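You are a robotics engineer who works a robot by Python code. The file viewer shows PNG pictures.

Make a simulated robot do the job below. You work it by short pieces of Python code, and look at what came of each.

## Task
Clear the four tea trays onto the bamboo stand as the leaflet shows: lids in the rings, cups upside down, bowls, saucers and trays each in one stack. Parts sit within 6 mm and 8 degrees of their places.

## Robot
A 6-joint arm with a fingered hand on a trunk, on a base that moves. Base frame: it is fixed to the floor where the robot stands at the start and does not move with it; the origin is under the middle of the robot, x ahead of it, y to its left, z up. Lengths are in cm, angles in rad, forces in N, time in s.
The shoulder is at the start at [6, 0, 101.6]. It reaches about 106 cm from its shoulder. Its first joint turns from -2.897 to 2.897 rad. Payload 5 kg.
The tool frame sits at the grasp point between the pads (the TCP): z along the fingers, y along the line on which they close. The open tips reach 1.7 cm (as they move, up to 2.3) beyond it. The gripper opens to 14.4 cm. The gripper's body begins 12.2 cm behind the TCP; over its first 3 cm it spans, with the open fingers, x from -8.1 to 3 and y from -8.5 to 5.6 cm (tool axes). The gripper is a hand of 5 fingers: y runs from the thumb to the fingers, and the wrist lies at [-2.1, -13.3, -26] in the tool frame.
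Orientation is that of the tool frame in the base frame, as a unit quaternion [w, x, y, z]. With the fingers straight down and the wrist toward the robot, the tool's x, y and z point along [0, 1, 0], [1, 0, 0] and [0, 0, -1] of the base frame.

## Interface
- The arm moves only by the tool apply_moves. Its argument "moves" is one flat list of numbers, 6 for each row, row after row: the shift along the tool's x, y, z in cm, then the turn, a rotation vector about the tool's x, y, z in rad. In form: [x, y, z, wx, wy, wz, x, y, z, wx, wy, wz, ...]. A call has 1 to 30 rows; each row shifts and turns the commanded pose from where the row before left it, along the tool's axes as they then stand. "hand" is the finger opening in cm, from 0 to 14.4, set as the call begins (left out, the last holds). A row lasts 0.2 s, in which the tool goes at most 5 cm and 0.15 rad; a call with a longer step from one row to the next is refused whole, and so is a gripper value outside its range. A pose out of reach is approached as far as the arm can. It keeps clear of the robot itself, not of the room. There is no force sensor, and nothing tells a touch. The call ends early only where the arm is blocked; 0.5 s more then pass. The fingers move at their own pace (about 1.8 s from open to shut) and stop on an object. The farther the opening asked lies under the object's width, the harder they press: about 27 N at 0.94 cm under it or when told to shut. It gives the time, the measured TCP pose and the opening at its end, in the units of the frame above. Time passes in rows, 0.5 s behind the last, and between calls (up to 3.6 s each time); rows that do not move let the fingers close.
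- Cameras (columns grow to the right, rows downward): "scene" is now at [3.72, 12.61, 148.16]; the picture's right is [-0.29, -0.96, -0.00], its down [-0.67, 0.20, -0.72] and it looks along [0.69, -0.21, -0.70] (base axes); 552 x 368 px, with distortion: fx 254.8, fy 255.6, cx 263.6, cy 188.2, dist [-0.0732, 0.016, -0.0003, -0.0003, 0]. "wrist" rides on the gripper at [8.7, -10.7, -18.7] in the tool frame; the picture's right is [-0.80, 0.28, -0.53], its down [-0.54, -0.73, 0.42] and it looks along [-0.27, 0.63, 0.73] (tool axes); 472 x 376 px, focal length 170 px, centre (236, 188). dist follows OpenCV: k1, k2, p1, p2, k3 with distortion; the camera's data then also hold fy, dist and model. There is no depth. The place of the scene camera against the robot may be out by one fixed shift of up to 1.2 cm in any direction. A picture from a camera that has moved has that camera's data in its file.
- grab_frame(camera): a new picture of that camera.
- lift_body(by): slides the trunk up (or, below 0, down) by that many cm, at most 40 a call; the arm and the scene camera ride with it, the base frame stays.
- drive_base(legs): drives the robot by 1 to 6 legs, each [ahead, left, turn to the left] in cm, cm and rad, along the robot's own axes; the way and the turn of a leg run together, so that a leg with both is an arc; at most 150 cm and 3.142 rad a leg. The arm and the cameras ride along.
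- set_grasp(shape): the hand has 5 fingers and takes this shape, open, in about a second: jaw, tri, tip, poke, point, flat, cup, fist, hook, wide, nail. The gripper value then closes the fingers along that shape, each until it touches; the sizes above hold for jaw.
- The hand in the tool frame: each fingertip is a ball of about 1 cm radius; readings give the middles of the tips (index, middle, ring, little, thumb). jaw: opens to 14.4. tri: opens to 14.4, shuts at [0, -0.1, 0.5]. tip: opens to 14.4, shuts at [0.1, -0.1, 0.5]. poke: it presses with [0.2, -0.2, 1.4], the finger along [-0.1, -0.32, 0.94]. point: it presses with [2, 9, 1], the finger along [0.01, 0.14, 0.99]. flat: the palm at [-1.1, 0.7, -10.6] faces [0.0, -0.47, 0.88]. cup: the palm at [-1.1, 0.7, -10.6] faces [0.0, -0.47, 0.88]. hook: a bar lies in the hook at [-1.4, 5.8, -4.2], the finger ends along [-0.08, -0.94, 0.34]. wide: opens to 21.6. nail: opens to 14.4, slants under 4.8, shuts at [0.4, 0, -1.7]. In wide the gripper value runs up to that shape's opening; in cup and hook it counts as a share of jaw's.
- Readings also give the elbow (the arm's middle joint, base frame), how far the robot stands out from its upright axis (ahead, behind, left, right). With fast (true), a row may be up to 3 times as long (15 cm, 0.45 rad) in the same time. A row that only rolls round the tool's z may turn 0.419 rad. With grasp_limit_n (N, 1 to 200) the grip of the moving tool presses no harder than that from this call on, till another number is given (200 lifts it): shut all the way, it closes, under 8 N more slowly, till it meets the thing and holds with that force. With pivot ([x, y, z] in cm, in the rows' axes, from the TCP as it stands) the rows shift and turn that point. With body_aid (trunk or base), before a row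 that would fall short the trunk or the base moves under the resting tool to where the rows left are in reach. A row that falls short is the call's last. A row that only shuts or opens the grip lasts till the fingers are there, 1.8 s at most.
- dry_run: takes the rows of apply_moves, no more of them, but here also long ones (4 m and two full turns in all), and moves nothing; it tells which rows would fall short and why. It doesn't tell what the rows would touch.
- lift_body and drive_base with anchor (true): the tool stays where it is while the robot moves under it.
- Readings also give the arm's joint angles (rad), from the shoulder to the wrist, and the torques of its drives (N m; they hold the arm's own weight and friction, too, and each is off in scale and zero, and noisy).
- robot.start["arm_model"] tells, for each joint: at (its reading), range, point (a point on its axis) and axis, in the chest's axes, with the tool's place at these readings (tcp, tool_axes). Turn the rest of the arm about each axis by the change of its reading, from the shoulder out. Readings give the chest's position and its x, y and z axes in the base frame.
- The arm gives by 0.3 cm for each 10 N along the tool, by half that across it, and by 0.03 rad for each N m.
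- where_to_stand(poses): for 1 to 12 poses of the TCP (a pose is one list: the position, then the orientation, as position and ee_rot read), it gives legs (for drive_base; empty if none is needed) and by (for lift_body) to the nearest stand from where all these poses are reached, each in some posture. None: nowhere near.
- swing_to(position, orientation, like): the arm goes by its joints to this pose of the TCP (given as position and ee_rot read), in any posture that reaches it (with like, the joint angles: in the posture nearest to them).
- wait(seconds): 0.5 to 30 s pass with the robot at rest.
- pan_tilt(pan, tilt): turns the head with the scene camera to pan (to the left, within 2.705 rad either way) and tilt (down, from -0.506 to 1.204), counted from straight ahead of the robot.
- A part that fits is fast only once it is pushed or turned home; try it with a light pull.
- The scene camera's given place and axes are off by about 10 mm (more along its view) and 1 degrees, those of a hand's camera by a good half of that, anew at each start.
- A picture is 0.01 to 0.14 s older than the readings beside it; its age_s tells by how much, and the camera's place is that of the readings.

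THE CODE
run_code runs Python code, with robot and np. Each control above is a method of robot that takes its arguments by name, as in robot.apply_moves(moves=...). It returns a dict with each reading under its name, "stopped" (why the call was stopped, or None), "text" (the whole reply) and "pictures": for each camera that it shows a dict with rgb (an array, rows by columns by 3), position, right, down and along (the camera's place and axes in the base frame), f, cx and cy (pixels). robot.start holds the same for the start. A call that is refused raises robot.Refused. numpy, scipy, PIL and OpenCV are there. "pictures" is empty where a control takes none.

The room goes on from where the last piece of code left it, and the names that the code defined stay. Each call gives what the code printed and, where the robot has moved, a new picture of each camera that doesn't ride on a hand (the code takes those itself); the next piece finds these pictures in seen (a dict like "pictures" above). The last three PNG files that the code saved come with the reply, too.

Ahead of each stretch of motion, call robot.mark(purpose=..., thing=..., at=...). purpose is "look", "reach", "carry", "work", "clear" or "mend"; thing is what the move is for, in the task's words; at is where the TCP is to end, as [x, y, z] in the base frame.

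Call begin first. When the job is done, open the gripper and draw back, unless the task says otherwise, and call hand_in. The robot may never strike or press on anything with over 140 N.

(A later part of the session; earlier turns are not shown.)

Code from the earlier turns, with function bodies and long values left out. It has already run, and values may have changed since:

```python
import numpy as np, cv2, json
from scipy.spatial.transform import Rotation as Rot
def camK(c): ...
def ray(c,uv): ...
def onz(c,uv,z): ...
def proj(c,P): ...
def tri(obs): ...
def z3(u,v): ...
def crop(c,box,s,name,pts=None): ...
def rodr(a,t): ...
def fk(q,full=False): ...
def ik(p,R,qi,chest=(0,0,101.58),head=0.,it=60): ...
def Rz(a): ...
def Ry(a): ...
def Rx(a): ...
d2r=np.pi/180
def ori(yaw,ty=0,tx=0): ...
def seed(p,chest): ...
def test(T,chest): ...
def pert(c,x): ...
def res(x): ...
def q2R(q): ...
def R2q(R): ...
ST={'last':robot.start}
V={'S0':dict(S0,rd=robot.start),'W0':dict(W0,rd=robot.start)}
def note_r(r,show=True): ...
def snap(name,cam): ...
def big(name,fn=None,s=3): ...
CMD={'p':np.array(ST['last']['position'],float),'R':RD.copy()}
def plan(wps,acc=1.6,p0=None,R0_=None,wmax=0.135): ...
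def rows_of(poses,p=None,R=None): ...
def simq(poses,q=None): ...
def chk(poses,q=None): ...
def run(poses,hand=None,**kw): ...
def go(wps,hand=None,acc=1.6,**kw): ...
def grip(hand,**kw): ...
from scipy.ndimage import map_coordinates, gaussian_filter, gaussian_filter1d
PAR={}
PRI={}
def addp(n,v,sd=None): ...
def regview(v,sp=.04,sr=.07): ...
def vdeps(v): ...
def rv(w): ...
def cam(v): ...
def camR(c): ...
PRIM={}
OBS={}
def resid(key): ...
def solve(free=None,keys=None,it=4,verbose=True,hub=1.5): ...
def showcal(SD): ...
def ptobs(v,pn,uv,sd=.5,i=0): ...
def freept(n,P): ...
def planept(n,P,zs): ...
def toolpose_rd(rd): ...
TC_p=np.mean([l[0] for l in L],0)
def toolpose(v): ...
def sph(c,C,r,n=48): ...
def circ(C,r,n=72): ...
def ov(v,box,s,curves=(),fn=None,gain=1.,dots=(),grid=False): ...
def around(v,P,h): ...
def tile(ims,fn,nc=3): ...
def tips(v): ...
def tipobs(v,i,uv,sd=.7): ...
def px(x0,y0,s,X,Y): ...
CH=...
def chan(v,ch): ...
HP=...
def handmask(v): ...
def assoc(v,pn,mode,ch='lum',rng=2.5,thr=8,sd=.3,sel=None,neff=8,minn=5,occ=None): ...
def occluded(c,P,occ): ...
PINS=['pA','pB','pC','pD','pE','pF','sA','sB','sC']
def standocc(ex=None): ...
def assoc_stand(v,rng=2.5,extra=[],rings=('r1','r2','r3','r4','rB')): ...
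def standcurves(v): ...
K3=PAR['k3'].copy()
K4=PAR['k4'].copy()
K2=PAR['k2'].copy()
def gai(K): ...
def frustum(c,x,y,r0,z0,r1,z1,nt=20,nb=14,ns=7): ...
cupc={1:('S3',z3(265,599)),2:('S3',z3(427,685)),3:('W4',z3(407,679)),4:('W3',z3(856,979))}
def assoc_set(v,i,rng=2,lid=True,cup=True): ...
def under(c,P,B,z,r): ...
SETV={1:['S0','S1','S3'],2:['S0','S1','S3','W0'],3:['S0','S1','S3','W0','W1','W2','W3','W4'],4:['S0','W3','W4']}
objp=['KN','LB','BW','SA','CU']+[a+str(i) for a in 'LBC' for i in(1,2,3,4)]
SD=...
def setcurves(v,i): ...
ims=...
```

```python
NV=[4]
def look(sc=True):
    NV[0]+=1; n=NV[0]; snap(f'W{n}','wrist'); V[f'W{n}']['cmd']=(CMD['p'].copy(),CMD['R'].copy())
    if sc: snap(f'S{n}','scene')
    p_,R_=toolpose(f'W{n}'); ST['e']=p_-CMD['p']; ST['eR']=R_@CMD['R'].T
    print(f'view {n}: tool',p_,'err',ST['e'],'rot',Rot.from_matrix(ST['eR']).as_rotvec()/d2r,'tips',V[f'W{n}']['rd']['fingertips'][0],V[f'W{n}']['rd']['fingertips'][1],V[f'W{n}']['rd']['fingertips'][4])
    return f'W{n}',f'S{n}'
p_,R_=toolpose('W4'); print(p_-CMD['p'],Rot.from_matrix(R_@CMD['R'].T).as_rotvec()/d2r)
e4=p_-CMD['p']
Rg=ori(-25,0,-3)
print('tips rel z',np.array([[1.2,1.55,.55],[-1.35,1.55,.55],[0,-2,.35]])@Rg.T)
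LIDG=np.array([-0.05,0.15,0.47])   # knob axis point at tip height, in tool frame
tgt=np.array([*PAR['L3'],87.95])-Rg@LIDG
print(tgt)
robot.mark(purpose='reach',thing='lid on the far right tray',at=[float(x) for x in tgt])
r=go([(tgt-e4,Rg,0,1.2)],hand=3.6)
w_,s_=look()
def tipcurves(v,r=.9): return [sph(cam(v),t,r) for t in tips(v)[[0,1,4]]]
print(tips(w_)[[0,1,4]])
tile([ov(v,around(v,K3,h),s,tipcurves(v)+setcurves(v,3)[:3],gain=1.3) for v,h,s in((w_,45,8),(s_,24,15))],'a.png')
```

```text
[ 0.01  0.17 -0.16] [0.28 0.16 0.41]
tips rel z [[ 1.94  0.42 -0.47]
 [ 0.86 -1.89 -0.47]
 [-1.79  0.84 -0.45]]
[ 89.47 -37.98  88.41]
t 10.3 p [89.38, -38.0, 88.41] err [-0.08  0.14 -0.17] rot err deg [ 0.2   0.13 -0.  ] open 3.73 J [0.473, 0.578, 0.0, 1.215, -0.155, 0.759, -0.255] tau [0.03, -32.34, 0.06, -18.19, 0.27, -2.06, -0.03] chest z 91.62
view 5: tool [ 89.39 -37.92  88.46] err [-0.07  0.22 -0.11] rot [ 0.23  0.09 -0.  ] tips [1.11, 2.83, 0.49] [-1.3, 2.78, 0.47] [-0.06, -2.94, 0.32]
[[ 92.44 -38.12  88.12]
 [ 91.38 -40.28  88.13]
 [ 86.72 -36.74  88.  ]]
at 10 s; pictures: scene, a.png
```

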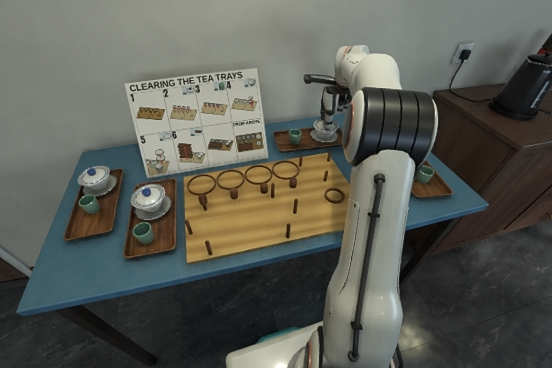

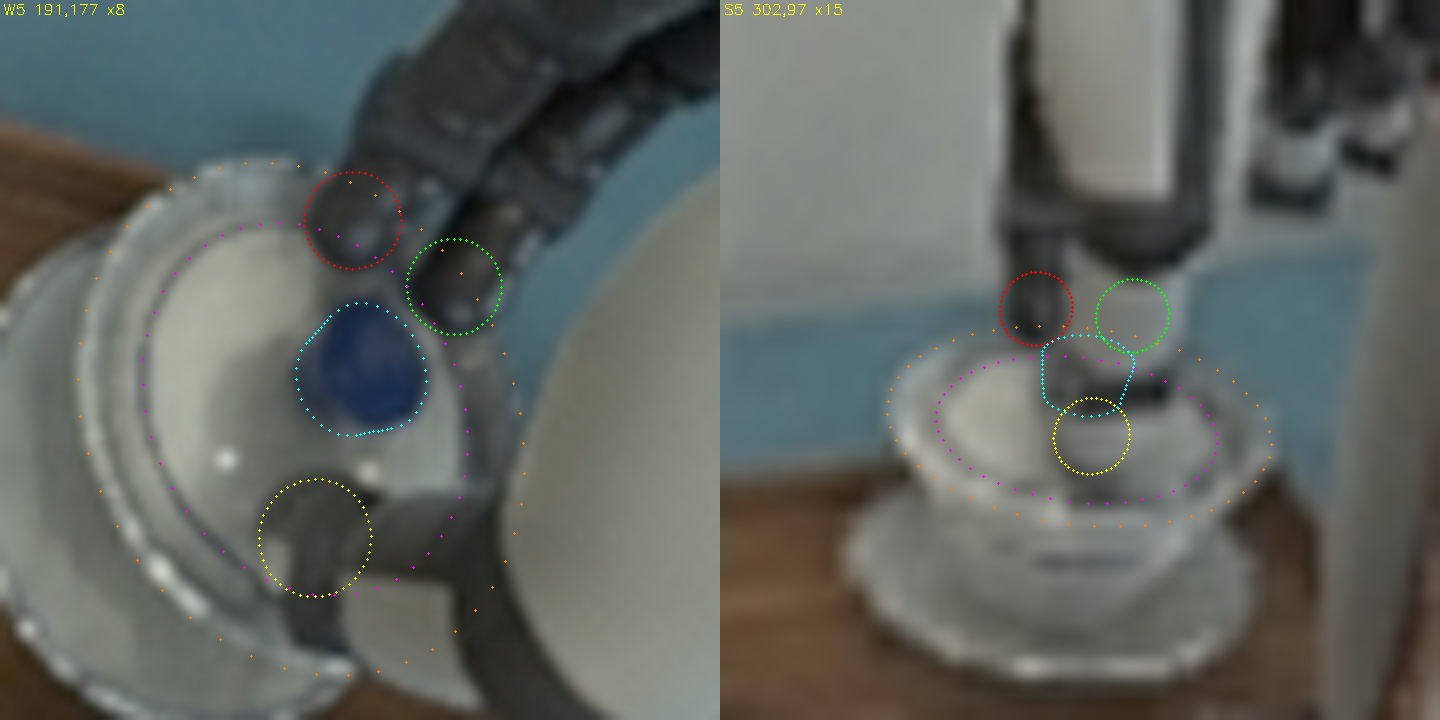

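```python
assoc_set(w_,3,2); assoc_stand(w_,2)
SD=solve(it=2); showcal(SD); print(PAR['L3'],PAR['KN'],PAR['zs'])
p_,R_=toolpose(w_)
tgt=np.array([*PAR['L3'],PAR['KN'][1]+.68])-R_@LIDG
print(tgt-p_)
ps=[(CMD['p']+(tgt-p_),CMD['R'])]
run(ps)
r=grip(0.5,grasp_limit_n=8); print(r['fingertips'])
w_,s_=look()
print(tips(w_)[[0,1,4]])
tile([ov(v,around(v,K3,h),s,tipcurves(v)+setcurves(v,3)[:3],gain=1.3) for v,h,s in((w_,45,8),(s_,24,15))],'a.png')
```

```text
rms/sd 0.77 n 4976
cS [-0.38  1.23  0.43] [-0.74 -0.22  0.89] sd [0.24 0.22 0.34] [0.13 0.12 0.1 ]
cW [-0.21 -0.16 -0.76] [-0.64  0.17  0.25] sd [0.12 0.14 0.23] [0.09 0.08 0.09]
f [0.07] [0.06]
[ 89.6  -38.09] [ 0.95 87.23  1.14 88.29] [81.48]
[ 0.09 -0.03 -0.07]
t 10.8 p [89.44, -38.14, 88.38] err [-0.1   0.03 -0.12] rot err deg [ 0.2   0.13 -0.  ] open 3.78 J [0.473, 0.583, 0.0, 1.21, -0.157, 0.761, -0.255] tau [0.25, -32.49, -0.14, -18.98, 0.15, -1.95, -0.12] chest z 91.62
t 12.1 p [89.36, -38.01, 88.46] err [-0.18  0.16 -0.04] rot err deg [0.26 0.04 0.  ] open 1.98 J [0.473, 0.579, 0.0, 1.211, -0.157, 0.759, -0.255] tau [0.42, -30.66, -0.01, -17.67, 0.01, -1.74, -0.1] chest z 91.62
[[1.22, 1.92, 0.49], [-1.18, 1.7, 0.53], [-3.49, -1.11, -8.61], [-5.11, -1.0, -9.51], [0.12, -1.95, 0.43]]
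view 6: tool [ 89.32 -38.04  88.52] err [-0.22  0.13  0.02] rot [ 0.26  0.06 -0.  ] tips [1.22, 1.92, 0.49] [-1.18, 1.7, 0.53] [0.12, -1.95, 0.43]
[[ 91.6  -37.76  88.13]
 [ 90.38 -39.84  88.07]
 [ 87.63 -37.12  88.  ]]
at 12 s; pictures: scene, a.png
```

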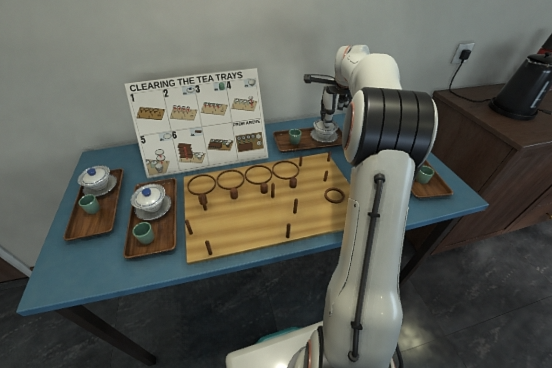

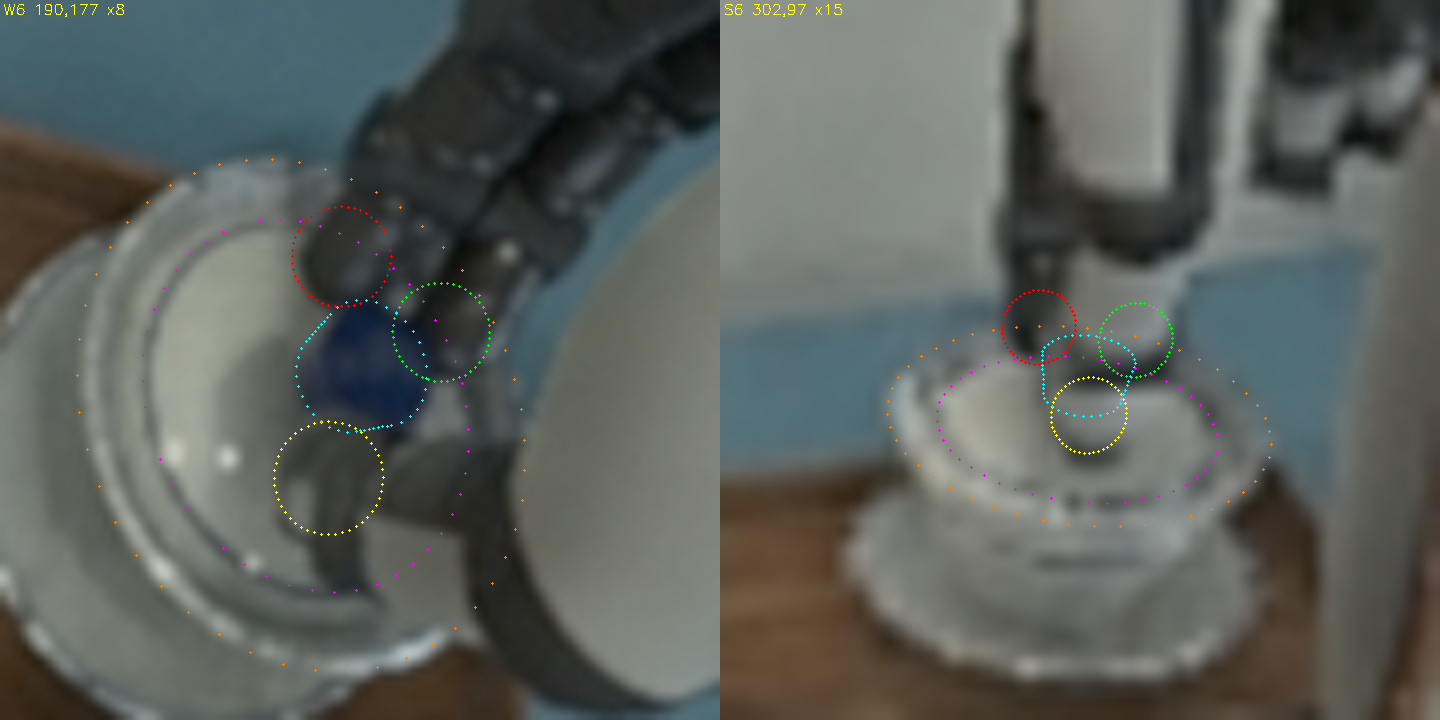

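```python
pg,Rg_=toolpose(w_)
LIDT=Rg_.T@(np.array([*PAR['L3'],PAR['LB'][1]])-pg); print('lid band centre in tool',LIDT)
robot.mark(purpose='carry',thing='lid into the rightmost ring',at=[75.5,-16.8,84.2])
r=go([(CMD['p']+[0,0,3.2],None,0,1.5)])
w_,s_=look()
p_,R_=toolpose(w_); Cb=p_+R_@LIDT
tile([ov(v,around(v,Cb,h),s,tipcurves(v)+[circ(Cb,3.49),circ(Cb-[0,0,.3],3.9),setcurves(v,3)[2]],gain=1.3) for v,h,s in((w_,45,8),(s_,24,15))],'a.png')
```

```text
lid band centre in tool [0.07 0.16 2.18]
t 13.1 p [89.49, -38.26, 91.61] err [-0.05 -0.09 -0.09] rot err deg [ 0.2   0.13 -0.  ] open 1.86 J [0.475, 0.571, 0.0, 1.147, -0.185, 0.846, -0.276] tau [0.38, -32.28, -0.06, -19.24, 0.17, -1.95, -0.11] chest z 91.61
view 7: tool [ 89.42 -38.19  91.55] err [-0.12 -0.02 -0.15] rot [0.19 0.13 0.07] tips [1.23, 1.82, 0.62] [-1.18, 1.7, 0.53] [-0.05, -1.88, 0.36]
at 13 s; pictures: scene, a.png
```

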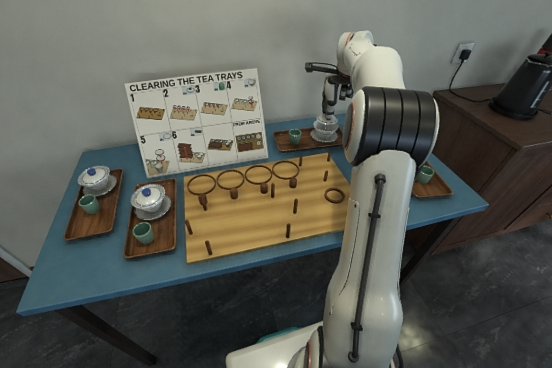

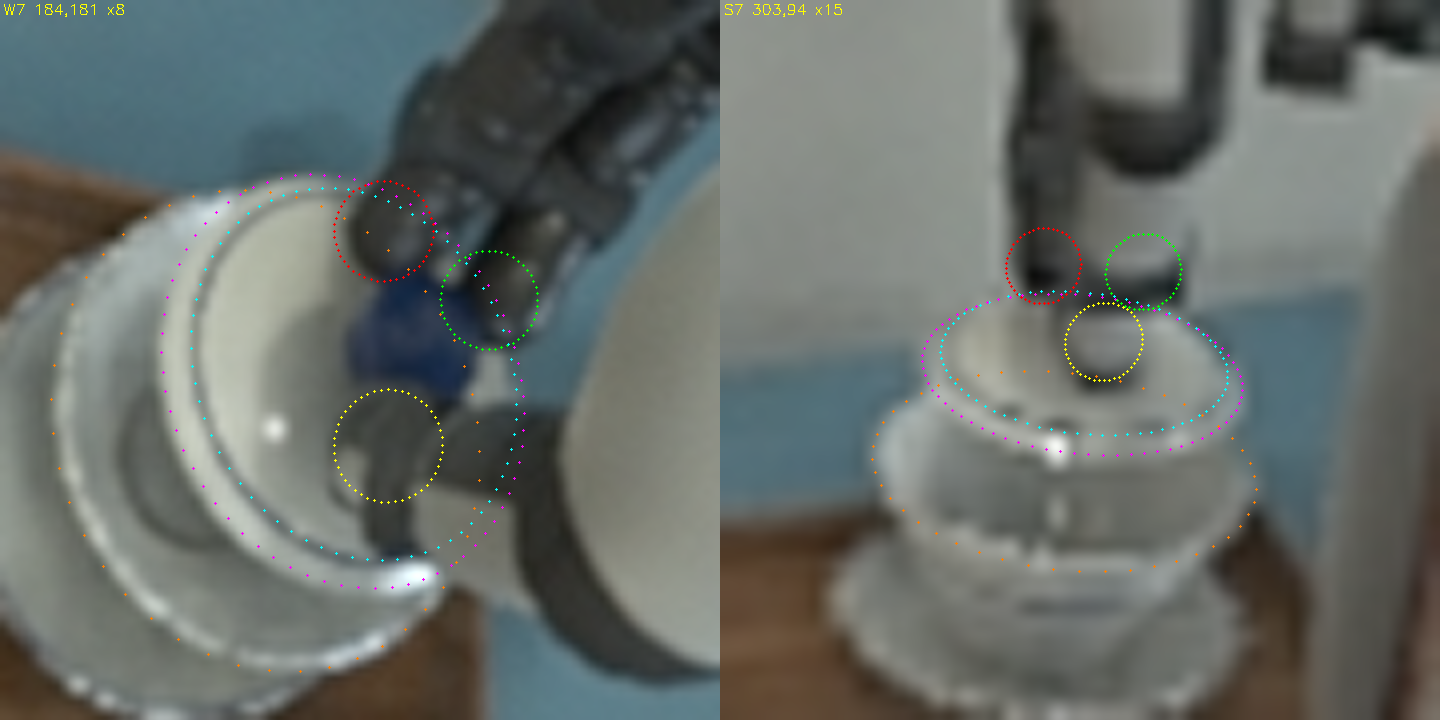

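```python
Rp=ori(-10,0,-3)
def at(P,R,off): return np.array(P,float)-R@np.array(off,float)
hov=at([*PAR['r4'],PAR['zs'][0]+2.3],Rp,LIDT)
r=go([(hov+[0,0,5],Rp,4,4),(hov,Rp,0,2)])
w_,s_=look()
p_,R_=toolpose(w_); Cb=p_+R_@LIDT
big(w_,'b.png')
tile([ov(v,around(v,Cb,h),s,tipcurves(v)+[circ(Cb,3.49),circ(Cb-[0,0,.3],3.9),PRIM['r4'][1](None)],gain=1.3) for v,h,s in((w_,45,8),(s_,24,15))],'a.png')
```

```text
t 15.8 p [75.15, -16.58, 86.02] err [0.   0.31 0.07] rot err deg [ 0.27  0.05 -0.06] open 1.83 J [0.265, 0.035, 0.0, 2.018, 0.035, 0.463, -0.323] tau [-0.06, -20.51, -0.04, -17.82, 0.24, -2.14, -0.02] chest z 91.7
view 8: tool [ 75.1  -16.68  85.87] err [-0.04  0.21 -0.08] rot [ 0.25  0.12 -0.13] tips [1.23, 1.82, 0.62] [-1.2, 1.72, 0.53] [-0.05, -1.88, 0.36]
at 16 s; pictures: scene, b.png, a.png
```

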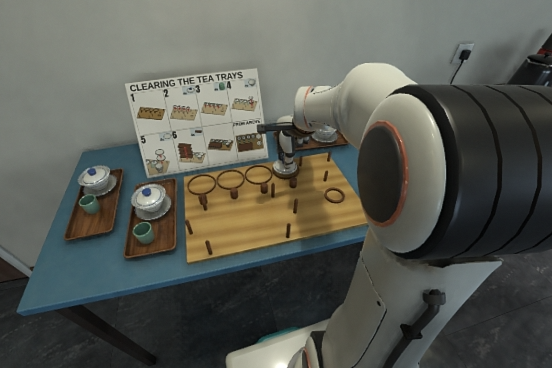

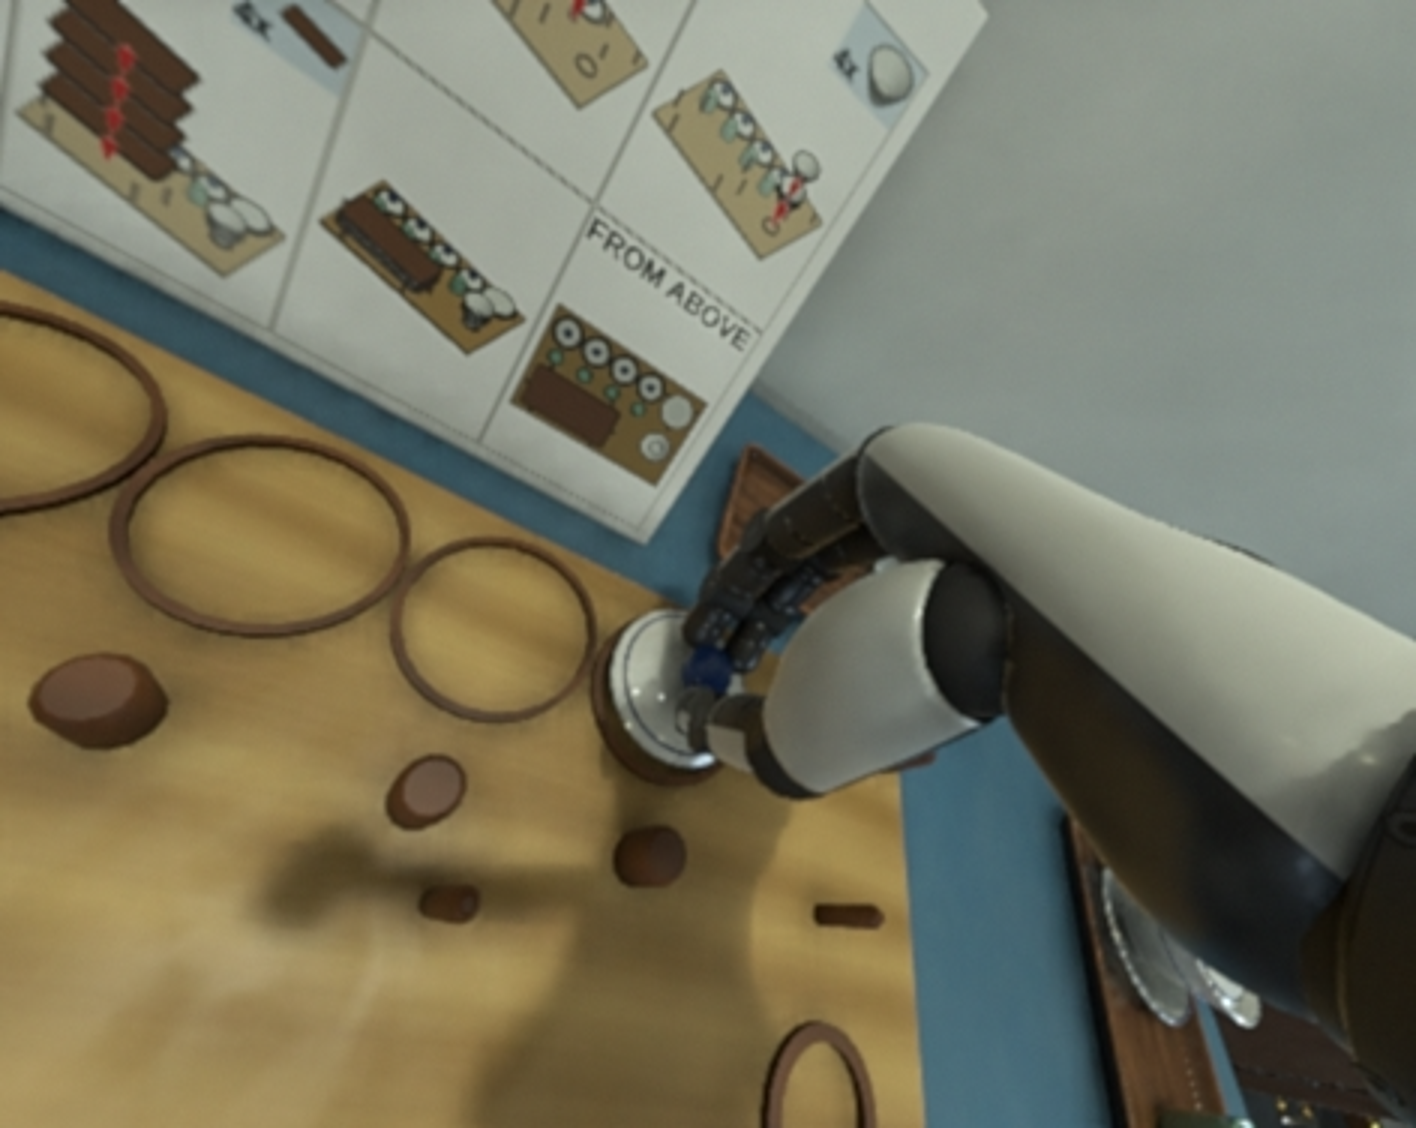

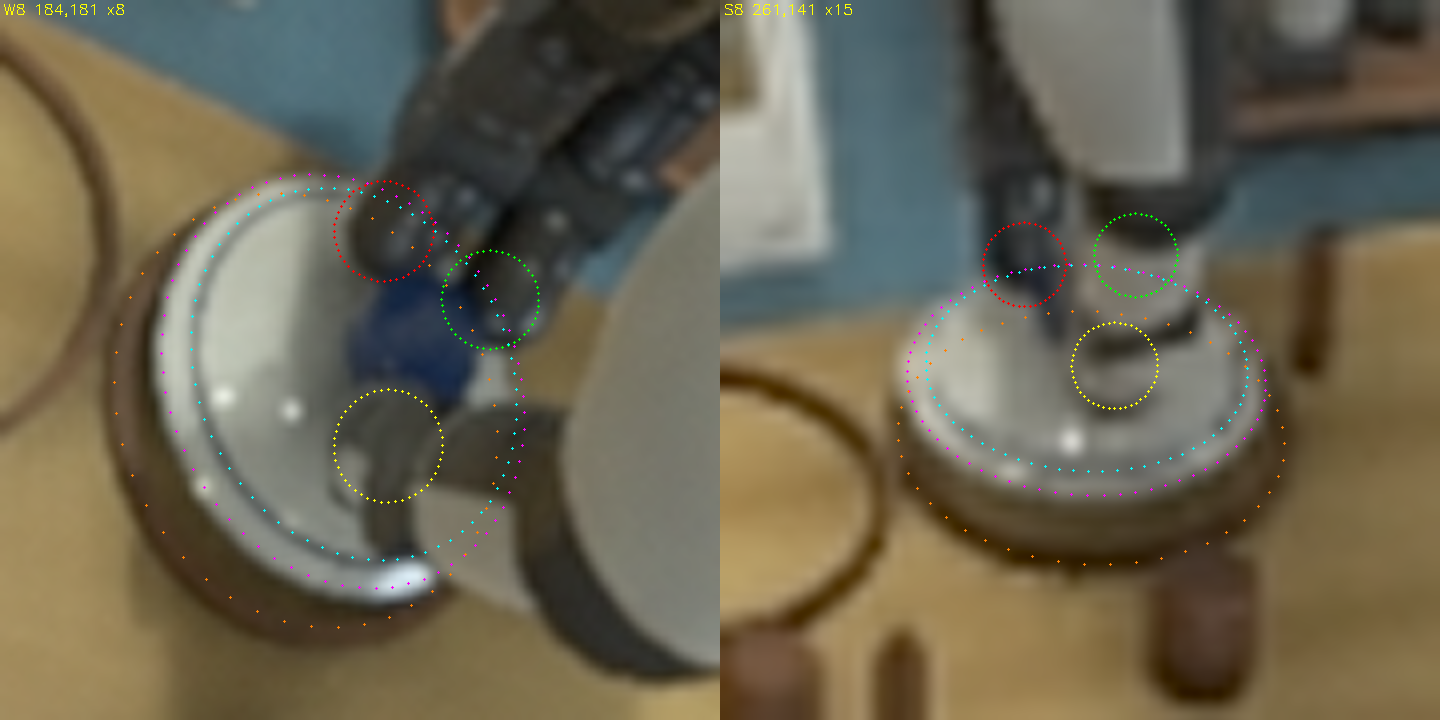

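```python
addp('GP',[1.1,1.1],.5)
for g in('g1','g2','g3','g4'):
    PRIM[g]=([g,'GP','zs','hg'],lambda c,g=g:frustum(c,*PAR[g],PAR['GP'][0],PAR['zs'][0],PAR['GP'][1],PAR['zs'][0]+PAR['hg'][0]),'loop')
def assoc_pegs(v,rng=2,extra=[],pegs=('g1','g2','g3','g4')):
    z=PAR['zs'][0]
    for g in pegs:
        def sel(c,P):
            ok=np.ones(len(P),bool)
            for n in('r1','r2','r3','r4'): ok&=~(under(c,P,PAR[n],z+.2,4.9))
            return ok
        assoc(v,g,'up','G',rng,thr=8,sel=sel,occ=[(*PAR[n],.9,z,z+5) for n in PINS if n[0]=='p']+extra,neff=6)
def tcirc(x,r,dz=0,n=48):
    return circ([0,0,dz],r,n)@rv(np.array([x[3],x[4],0.])).T+x[:3]
addp('LE',[4.0,-.3],.3)
def fitlid(name,C,views,sd=(1,1,1,.05,.05),rng=2):
    addp(name,[*C,0,0],sd)
    PRIM[name+'b']=([name,'LB'],lambda c:tcirc(PAR[name],PAR['LB'][0]),'loop')
    PRIM[name+'e']=([name,'LE'],lambda c:tcirc(PAR[name],*PAR['LE']),'loop')
    for it in range(2):
        for v in views:
            if v[0]=='W': assoc(v,name+'b','ridge','R',rng,thr=8,occ=[(*PAR[name][:2],1.4,PAR[name][2]+.8,PAR[name][2]+2.2)])
            assoc(v,name+'e','down','B',rng,thr=8,sel=lambda c,P:(P[:,:2]-PAR[name][:2])@(c['position'][:2]-PAR[name][:2])>-2*np.linalg.norm(c['position'][:2]-PAR[name][:2]))
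        SD=solve(free=[name,'LE'],keys=[k for k in OBS if k[1] in(name+'b',name+'e')],it=2,verbose=False)
    print(name,PAR[name][:3],PAR[name][3:]/d2r,'sd',SD[name][:3],SD[name][3:]/d2r,'LE',PAR['LE'])
ex=[(*Cb[:2],4.4,Cb[2]-.5,Cb[2])]
for it in range(2):
    assoc_stand('W8',2.5,ex,rings=('r1','r2','r3','rB'))
    for v in['S0','S1','S3','W0','W1','W2','W3','W8']: assoc_pegs(v,2)
    for k in [k for k in OBS if k[1][0]=='g' and k[1][-2]=='_']: del OBS[k]
    SD=solve(it=2)
showcal(SD)
for n in['zs','th','hr','rr','r1','r2','r3','r4','g1','g2','g3','g4','GP','hg','vW8']: print(n,PAR[n],SD[n][:2])
fitlid('H8',Cb,['W8','S8'])
p_,R_=toolpose('W8'); print('pred',p_+R_@LIDT)
ov('W8',(0,90,300,376),5,standcurves('W8')+[PRIM[g][1](cam('W8')) for g in('g2','g3','g4')]+[PRIM['H8b'][1](0),PRIM['H8e'][1](0)],'a.png',gain=1.2);
```

```text
rms/sd 0.76 n 5984
rms/sd 0.76 n 6109
cS [0.04 1.42 0.65] [-0.65 -0.35  0.74] sd [0.2  0.2  0.31] [0.12 0.11 0.09]
cW [-0.22 -0.1  -0.73] [-0.61  0.25  0.07] sd [0.12 0.13 0.22] [0.09 0.07 0.08]
f [0.17] [0.26]
zs [81.43] [0.17]
th [0.82] [0.1]
hr [0.18] [0.03]
rr [4.25] [0.01]
r1 [76.82 10.39] [0.19 0.18]
r2 [76.33  1.28] [0.18 0.17]
r3 [75.84 -7.87] [0.16 0.16]
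r4 [ 75.34 -17.01] [0.15 0.15]
g1 [69.28 10.86] [0.19 0.18]
g2 [68.79  1.68] [0.18 0.17]
g3 [68.28 -7.46] [0.16 0.16]
g4 [ 67.8  -16.62] [0.15 0.15]
GP [1.08 1.1 ] [0.01 0.01]
hg [2.41] [0.03]
vW8 [ 0.01 -0.08 -0.02  0.    0.   -0.  ] [0.03 0.03]
H8 [ 75.44 -16.82  83.66] [-0.45 -0.65] sd [0.13 0.13 0.28] [1.43 1.65] LE [ 3.98 -0.38]
pred [ 75.47 -16.63  83.78]
at 16 s; pictures: a.png
```

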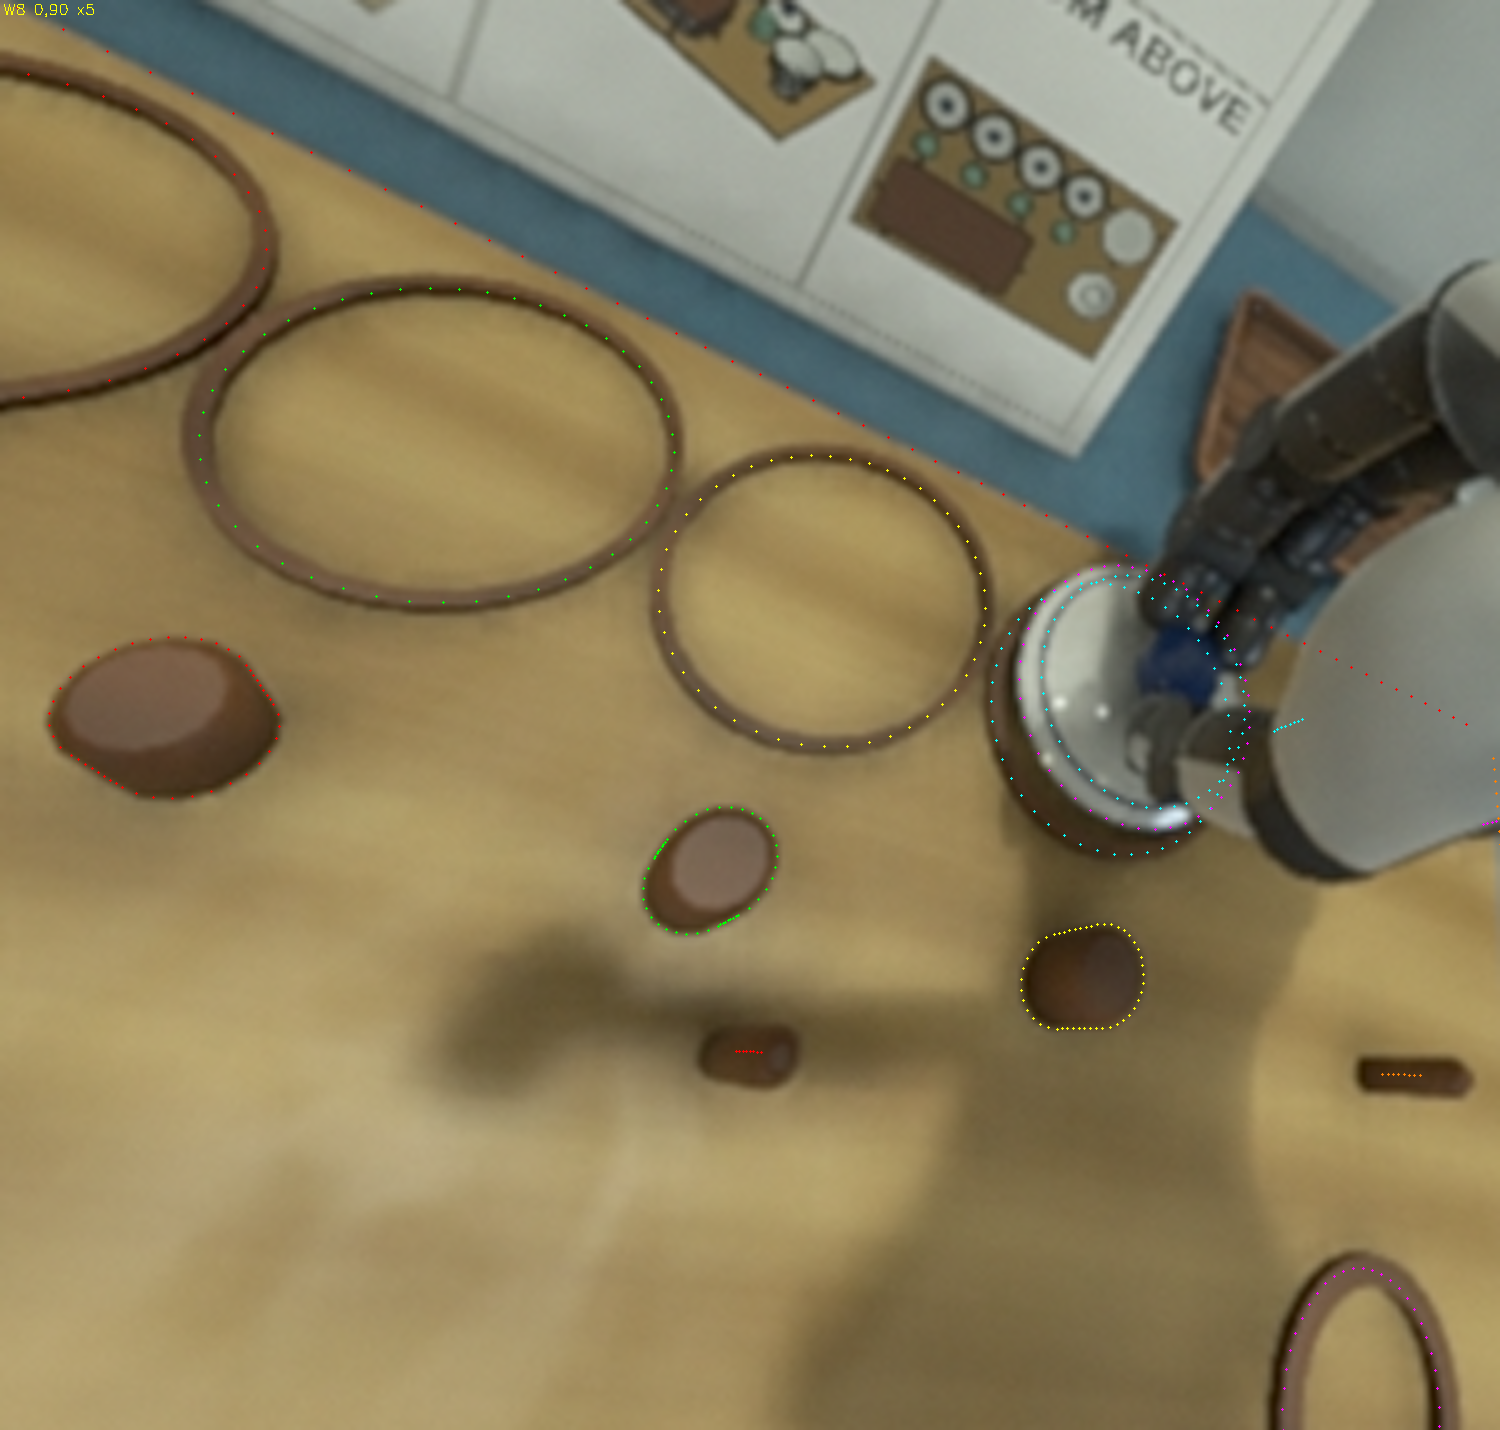

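```python
for k in PRI:
    if k[0]=='v' and PRI[k][1][0]<.05: PRI[k][1][:3]=.06
regview.__defaults__=(.06,.07)
d=np.r_[PAR['r4']-PAR['H8'][:2],0]
r=go([(CMD['p']+d+[0,0,-.8],None,.5,.8),(CMD['p']+d+[0,0,-1.9],None,0,.5)])
w_,s_=look()
p_,R_=toolpose(w_); fitlid('H9',p_+R_@LIDT,[w_,s_]); Cb=PAR['H9'][:3]
tile([ov(v,around(v,Cb,h),s,[PRIM['H9b'][1](0),PRIM['H9e'][1](0),PRIM['r4'][1](None)],gain=1.5) for v,h,s in((w_,45,8),(s_,24,15))],'a.png')
```

```text
t 16.9 p [75.09, -17.05, 84.18] err [0.05 0.02 0.13] rot err deg [ 0.27  0.05 -0.06] open 1.83 J [0.272, 0.054, 0.0, 2.039, 0.075, 0.414, -0.344] tau [0.15, -18.07, 0.05, -15.84, 0.15, -1.55, -0.04] chest z 91.7
view 9: tool [ 75.01 -16.98  84.2 ] err [-0.04  0.1   0.15] rot [ 0.2   0.09 -0.11] tips [1.23, 1.82, 0.62] [-1.2, 1.72, 0.53] [-0.05, -1.88, 0.36]
H9 [ 75.22 -17.12  82.03] [-1.14 -0.91] sd [0.17 0.16 0.4 ] [1.99 1.73] LE [ 3.95 -0.35]
at 17 s; pictures: scene, a.png
```

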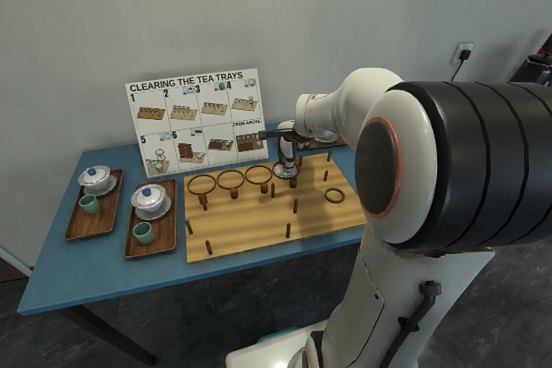

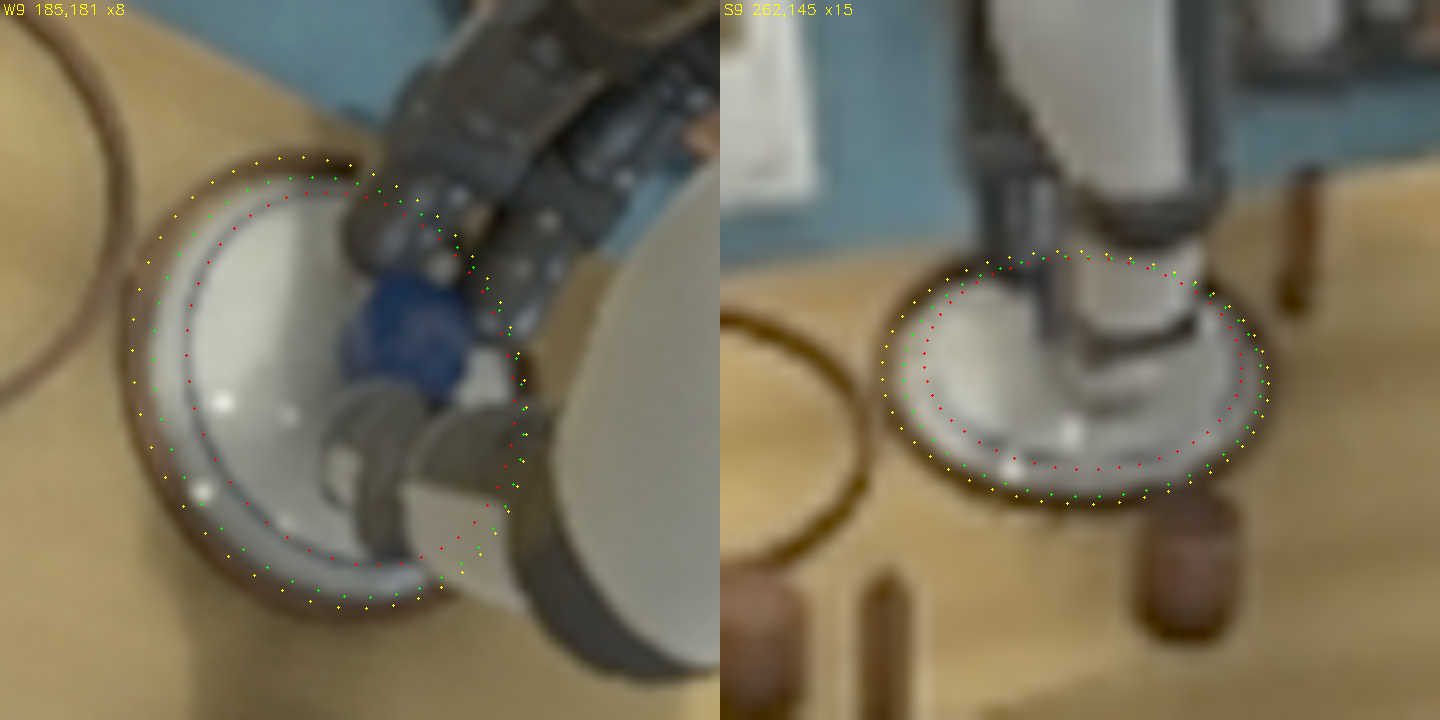

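```python
def fl(p): return [round(float(x),2) for x in p]
def hold(n): return [(CMD['p'].copy(),CMD['R'].copy())]*n
def release(thing,hand,up,nz=2,v=2.0):
    robot.mark(purpose='clear',thing=thing,at=fl(CMD['p']+up))
    return run(hold(1)+plan([(CMD['p']+np.array(up,float),None,0,v)]),hand=hand)
LIDZ=84.2
release('lid in its ring',3.8,[0,0,2.5])
w_,s_=look()
fitlid('R4',[75.3,-17.05,82.03],[w_,s_])
im1=[ov(v,around(v,PAR['R4'][:3],h),s,[PRIM['R4b'][1](0),PRIM['r4'][1](None)],gain=1.5) for v,h,s in((w_,40,8),(s_,20,16))]
def lid_hover(i,yaw,via):
    Rg=ori(yaw,0,-3); tgt=at([*PAR[f'L{i}'],PAR['KN'][1]+.75],Rg,LIDG)
    robot.mark(purpose='reach',thing=f'lid of tray {i}',at=fl(tgt))
    go(via+[(tgt+[0,0,6],Rg,4,4.5),(tgt+[0,0,2.6]-[0,.15,0],Rg,0,2)],hand=3.8)
    w_,s_=look()
    for it in range(2):
        assoc_set(w_,i,3 if it==0 else 1.5); solve(free=[f'L{i}',f'B{i}',f'C{i}','v'+w_],it=2,verbose=False)
    print('L',PAR[f'L{i}'],'B',PAR[f'B{i}'],'C',PAR[f'C{i}'],[(k[1],len(OBS[k]['idx']),round(float(np.std(resid(k))),2)) for k in OBS if k[0]==w_])
    return w_,s_
w_,s_=lid_hover(4,-45,[(CMD['p']+[0,-1,6],None,4,4.5)])
tile(im1+[ov(w_,around(w_,[*PAR['L4'],86],80),4,setcurves(w_,4)+tipcurves(w_),gain=1.3)],'a.png',2)
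```

```text
t 19.0 p [75.05, -16.89, 86.75] err [0.01 0.18 0.2 ] rot err deg [ 0.27  0.05 -0.06] open 3.92 J [0.272, 0.026, 0.0, 2.009, 0.033, 0.482, -0.335] tau [-0.25, -19.15, 0.07, -17.82, 0.22, -1.89, 0.0] chest z 91.7
view 10: tool [ 74.99 -16.9   86.58] err [-0.06  0.18  0.03] rot [ 0.22  0.14 -0.09] tips [1.19, 2.86, 0.63] [-1.23, 2.91, 0.59] [0.05, -3.05, 0.43]
R4 [ 75.07 -16.88  82.63] [-1.18 -1.64] sd [0.15 0.14 0.33] [1.68 1.55] LE [ 3.89 -0.49]
t 23.0 p [69.66, -60.2, 90.97] err [ 0.12  0.11 -0.02] rot err deg [ 0.19  0.2  -0.08] open 3.92 J [0.869, 0.48, 0.0, 1.304, -0.119, 0.775, -0.328] tau [-0.05, -31.32, 0.06, -18.41, 0.24, -2.06, -0.03] chest z 91.55
view 11: tool [ 69.61 -60.09  90.93] err [ 0.07  0.22 -0.07] rot [ 0.21  0.22 -0.03] tips [1.19, 2.86, 0.63] [-1.23, 2.91, 0.59] [0.05, -3.05, 0.43]
L [ 69.61 -60.36] B [ 69.56 -60.37] C [ 58.06 -58.04] [('kn4', 28, 1.19), ('lb4', 22, 0.99), ('bw4', 7, 0.43), ('sa4', 23, 0.98), ('cu4', 26, 0.81)]
at 23 s; pictures: scene, a.png
```

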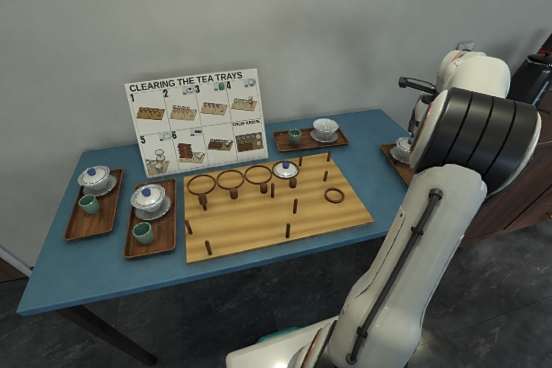

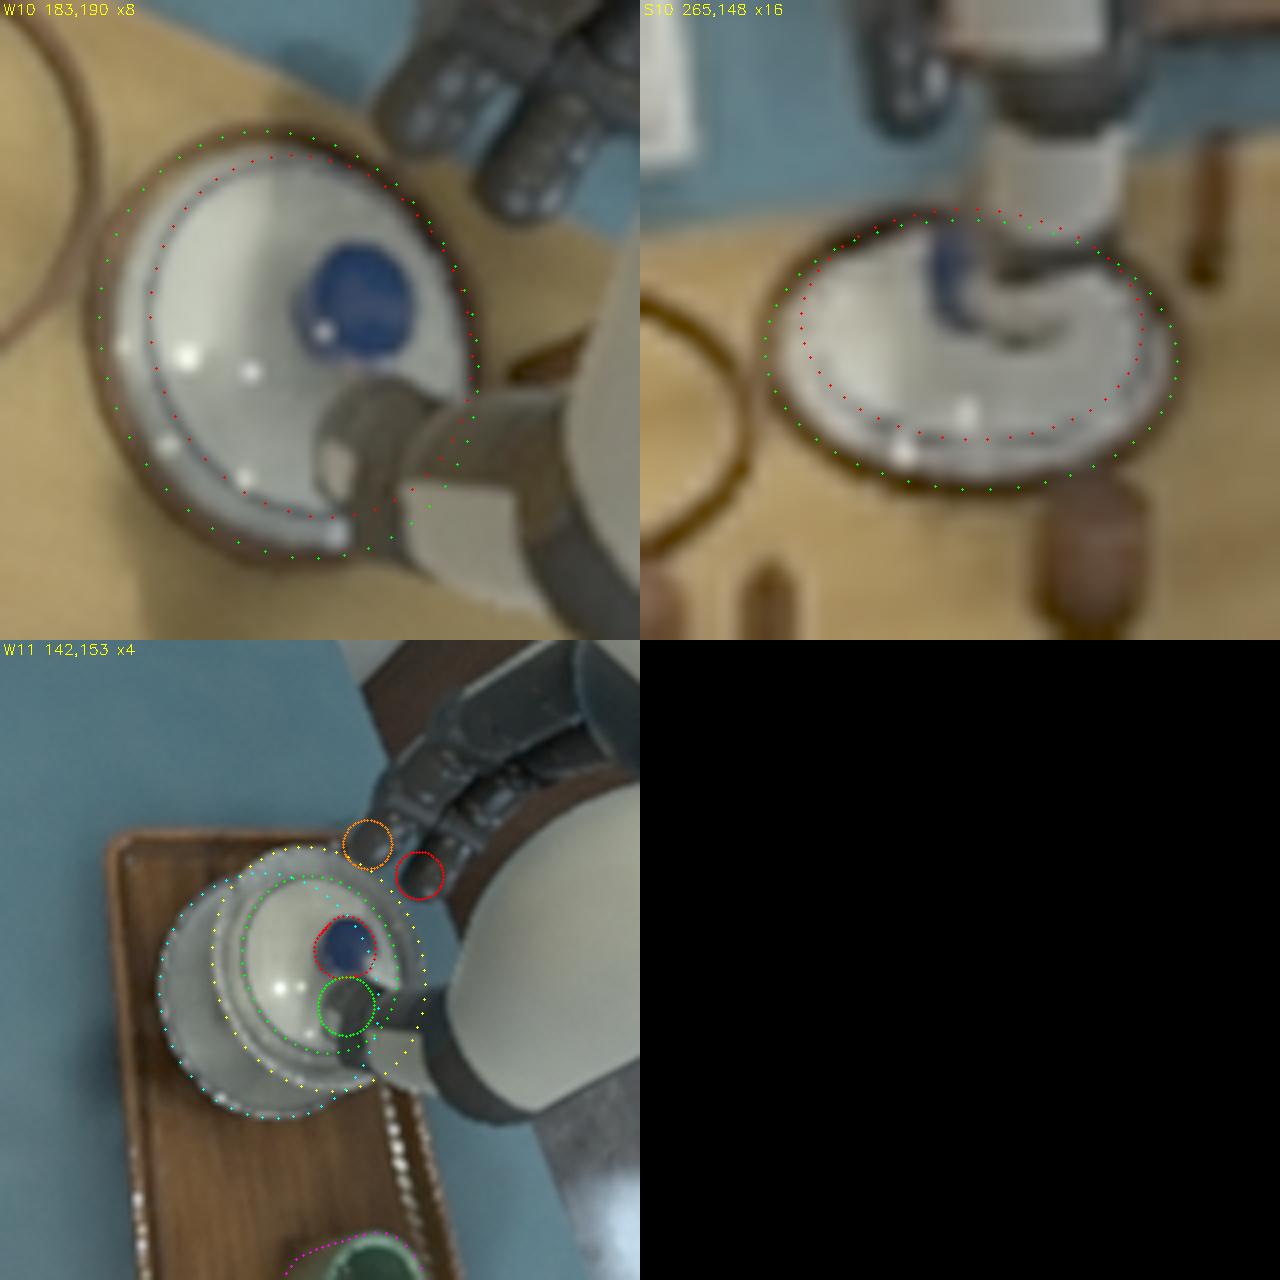

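```python
PAR['LE'][:]=[3.97,-.38]; PRI['LE']=(PAR['LE'].copy(),np.array([.01,.01]))
for k in [k for k in OBS if k[1][:2] in('R4','H8','H9')]: del OBS[k]
def fitlid2(name,C,views,sz=.08):
    fitlid(name,C,views,sd=(1,1,sz,.03,.03))
    for k in [k for k in OBS if k[1] in(name+'b',name+'e')]: del OBS[k]
    return PAR[name][:3].copy()
fitlid2('R4',[75.3,-17.05,82.03],['W10','S11'])
LIDG=np.array([0.0,0.08,0.47])
def lid_grasp(i,w_):
    p_,R_=toolpose(w_); tgt=at([*PAR[f'L{i}'],PAR['KN'][1]+.76],R_,LIDG)
    go([(CMD['p']+(tgt-p_)*[1,1,.5],None,1,1.2),(CMD['p']+(tgt-p_),None,0,.9)])
    r=grip(0.5,grasp_limit_n=8)
    w2,_=look(False); pg,Rg_=toolpose(w2)
    assert 1.5<r['opening']<2.4
    T_=Rg_.T@(np.array([*PAR[f'L{i}'],PAR['LB'][1]])-pg); print('lid in tool',T_)
    return T_
def lid_carry(ring,yaw,T_,via=[]):
    Rp=ori(yaw,0,-3); hov=at([*PAR[ring],82.0+1.6],Rp,LIDT)-[0,.17,0]
    robot.mark(purpose='carry',thing='lid into its ring',at=fl(hov-[0,0,1.6]))
    go([(CMD['p']+[0,0,5],None,3.5,2.5)]+via+[(hov+[0,0,6],Rp,4.5,4.2),(hov,Rp,0,2)])
    w_,s_=look(); p_,R_=toolpose(w_); Cb=p_+R_@LIDT
    free=[n for n in('r1','r2','r3','r4') if n!=ring and n not in FULL]+['rB']
    assoc_stand(w_,2,[(*Cb[:2],4.4,Cb[2]-.5,Cb[2])],rings=free); assoc_pegs(w_,2)
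    SD=solve(it=2); showcal(SD)
    p_,R_=toolpose(w_); C=fitlid2('H',p_+R_@LIDT,[w_]); print('ring',PAR[ring],'shift',PAR[ring]-C[:2])
    tile([ov(v,around(v,C,h),s,[PRIM['Hb'][1](0),PRIM['He'][1](0),PRIM[ring][1](None)],gain=1.4) for v,h,s in((w_,45,8),(s_,24,15))],'a.png')
    return w_,C
FULL=['r4']
T_=lid_grasp(4,'W11')
w_,C=lid_carry('r3',0,T_)
```

```text
R4 [ 75.29 -17.08  82.11] [-2.18 -1.38] sd [0.04 0.03 0.07] [0.99 0.91] LE [ 3.97 -0.38]
t 24.1 p [69.4, -60.54, 88.52] err [ 0.12  0.02 -0.02] rot err deg [ 0.19  0.2  -0.08] open 3.92 J [0.876, 0.492, 0.0, 1.344, -0.087, 0.714, -0.33] tau [-0.12, -31.72, -0.08, -18.55, 0.43, -2.08, -0.04] chest z 91.55
t 25.4 p [69.26, -60.52, 88.48] err [-0.02  0.04 -0.06] rot err deg [ 0.19  0.2  -0.08] open 1.6 J [0.874, 0.492, 0.0, 1.344, -0.089, 0.714, -0.328] tau [0.06, -29.82, 0.01, -17.35, 0.24, -1.69, -0.04] chest z 91.55
view 12: tool [ 69.36 -60.33  88.44] err [ 0.08  0.22 -0.1 ] rot [ 0.14  0.2  -0.1 ] tips [1.3, 1.63, 0.51] [-1.17, 1.55, 0.56] [-0.07, -2.08, 0.46]
lid in tool [0.16 0.09 2.15]
t 30.6 p [75.52, -8.03, 85.67] err [-0.04  0.08 -0.1 ] rot err deg [-0.08  0.   -0.16] open 1.45 J [0.122, 0.016, 0.0, 2.042, 0.077, 0.457, -0.386] tau [0.53, -19.65, 0.14, -17.93, 0.37, -1.86, -0.11] chest z 91.56
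view 13: tool [75.44 -7.99 85.72] err [-0.12  0.12 -0.05] rot [-0.08  0.12 -0.2 ] tips [1.3, 1.63, 0.51] [-1.25, 1.5, 0.51] [0.11, -2.01, 0.4]
rms/sd 0.76 n 6558
cS [-0.1   1.51  0.44] [-0.62 -0.38  0.75] sd [0.17 0.2  0.27] [0.12 0.11 0.09]
cW [-0.32 -0.17 -0.92] [-0.61  0.26  0.06] sd [0.11 0.11 0.18] [0.08 0.06 0.07]
f [0.11] [0.13]
H [75.49 -7.76 83.62] [ 0.67 -0.34] sd [0.05 0.04 0.08] [1.33 1.21] LE [ 3.97 -0.38]
ring [75.77 -7.65] shift [0.27 0.11]
at 31 s; pictures: scene, a.png
```

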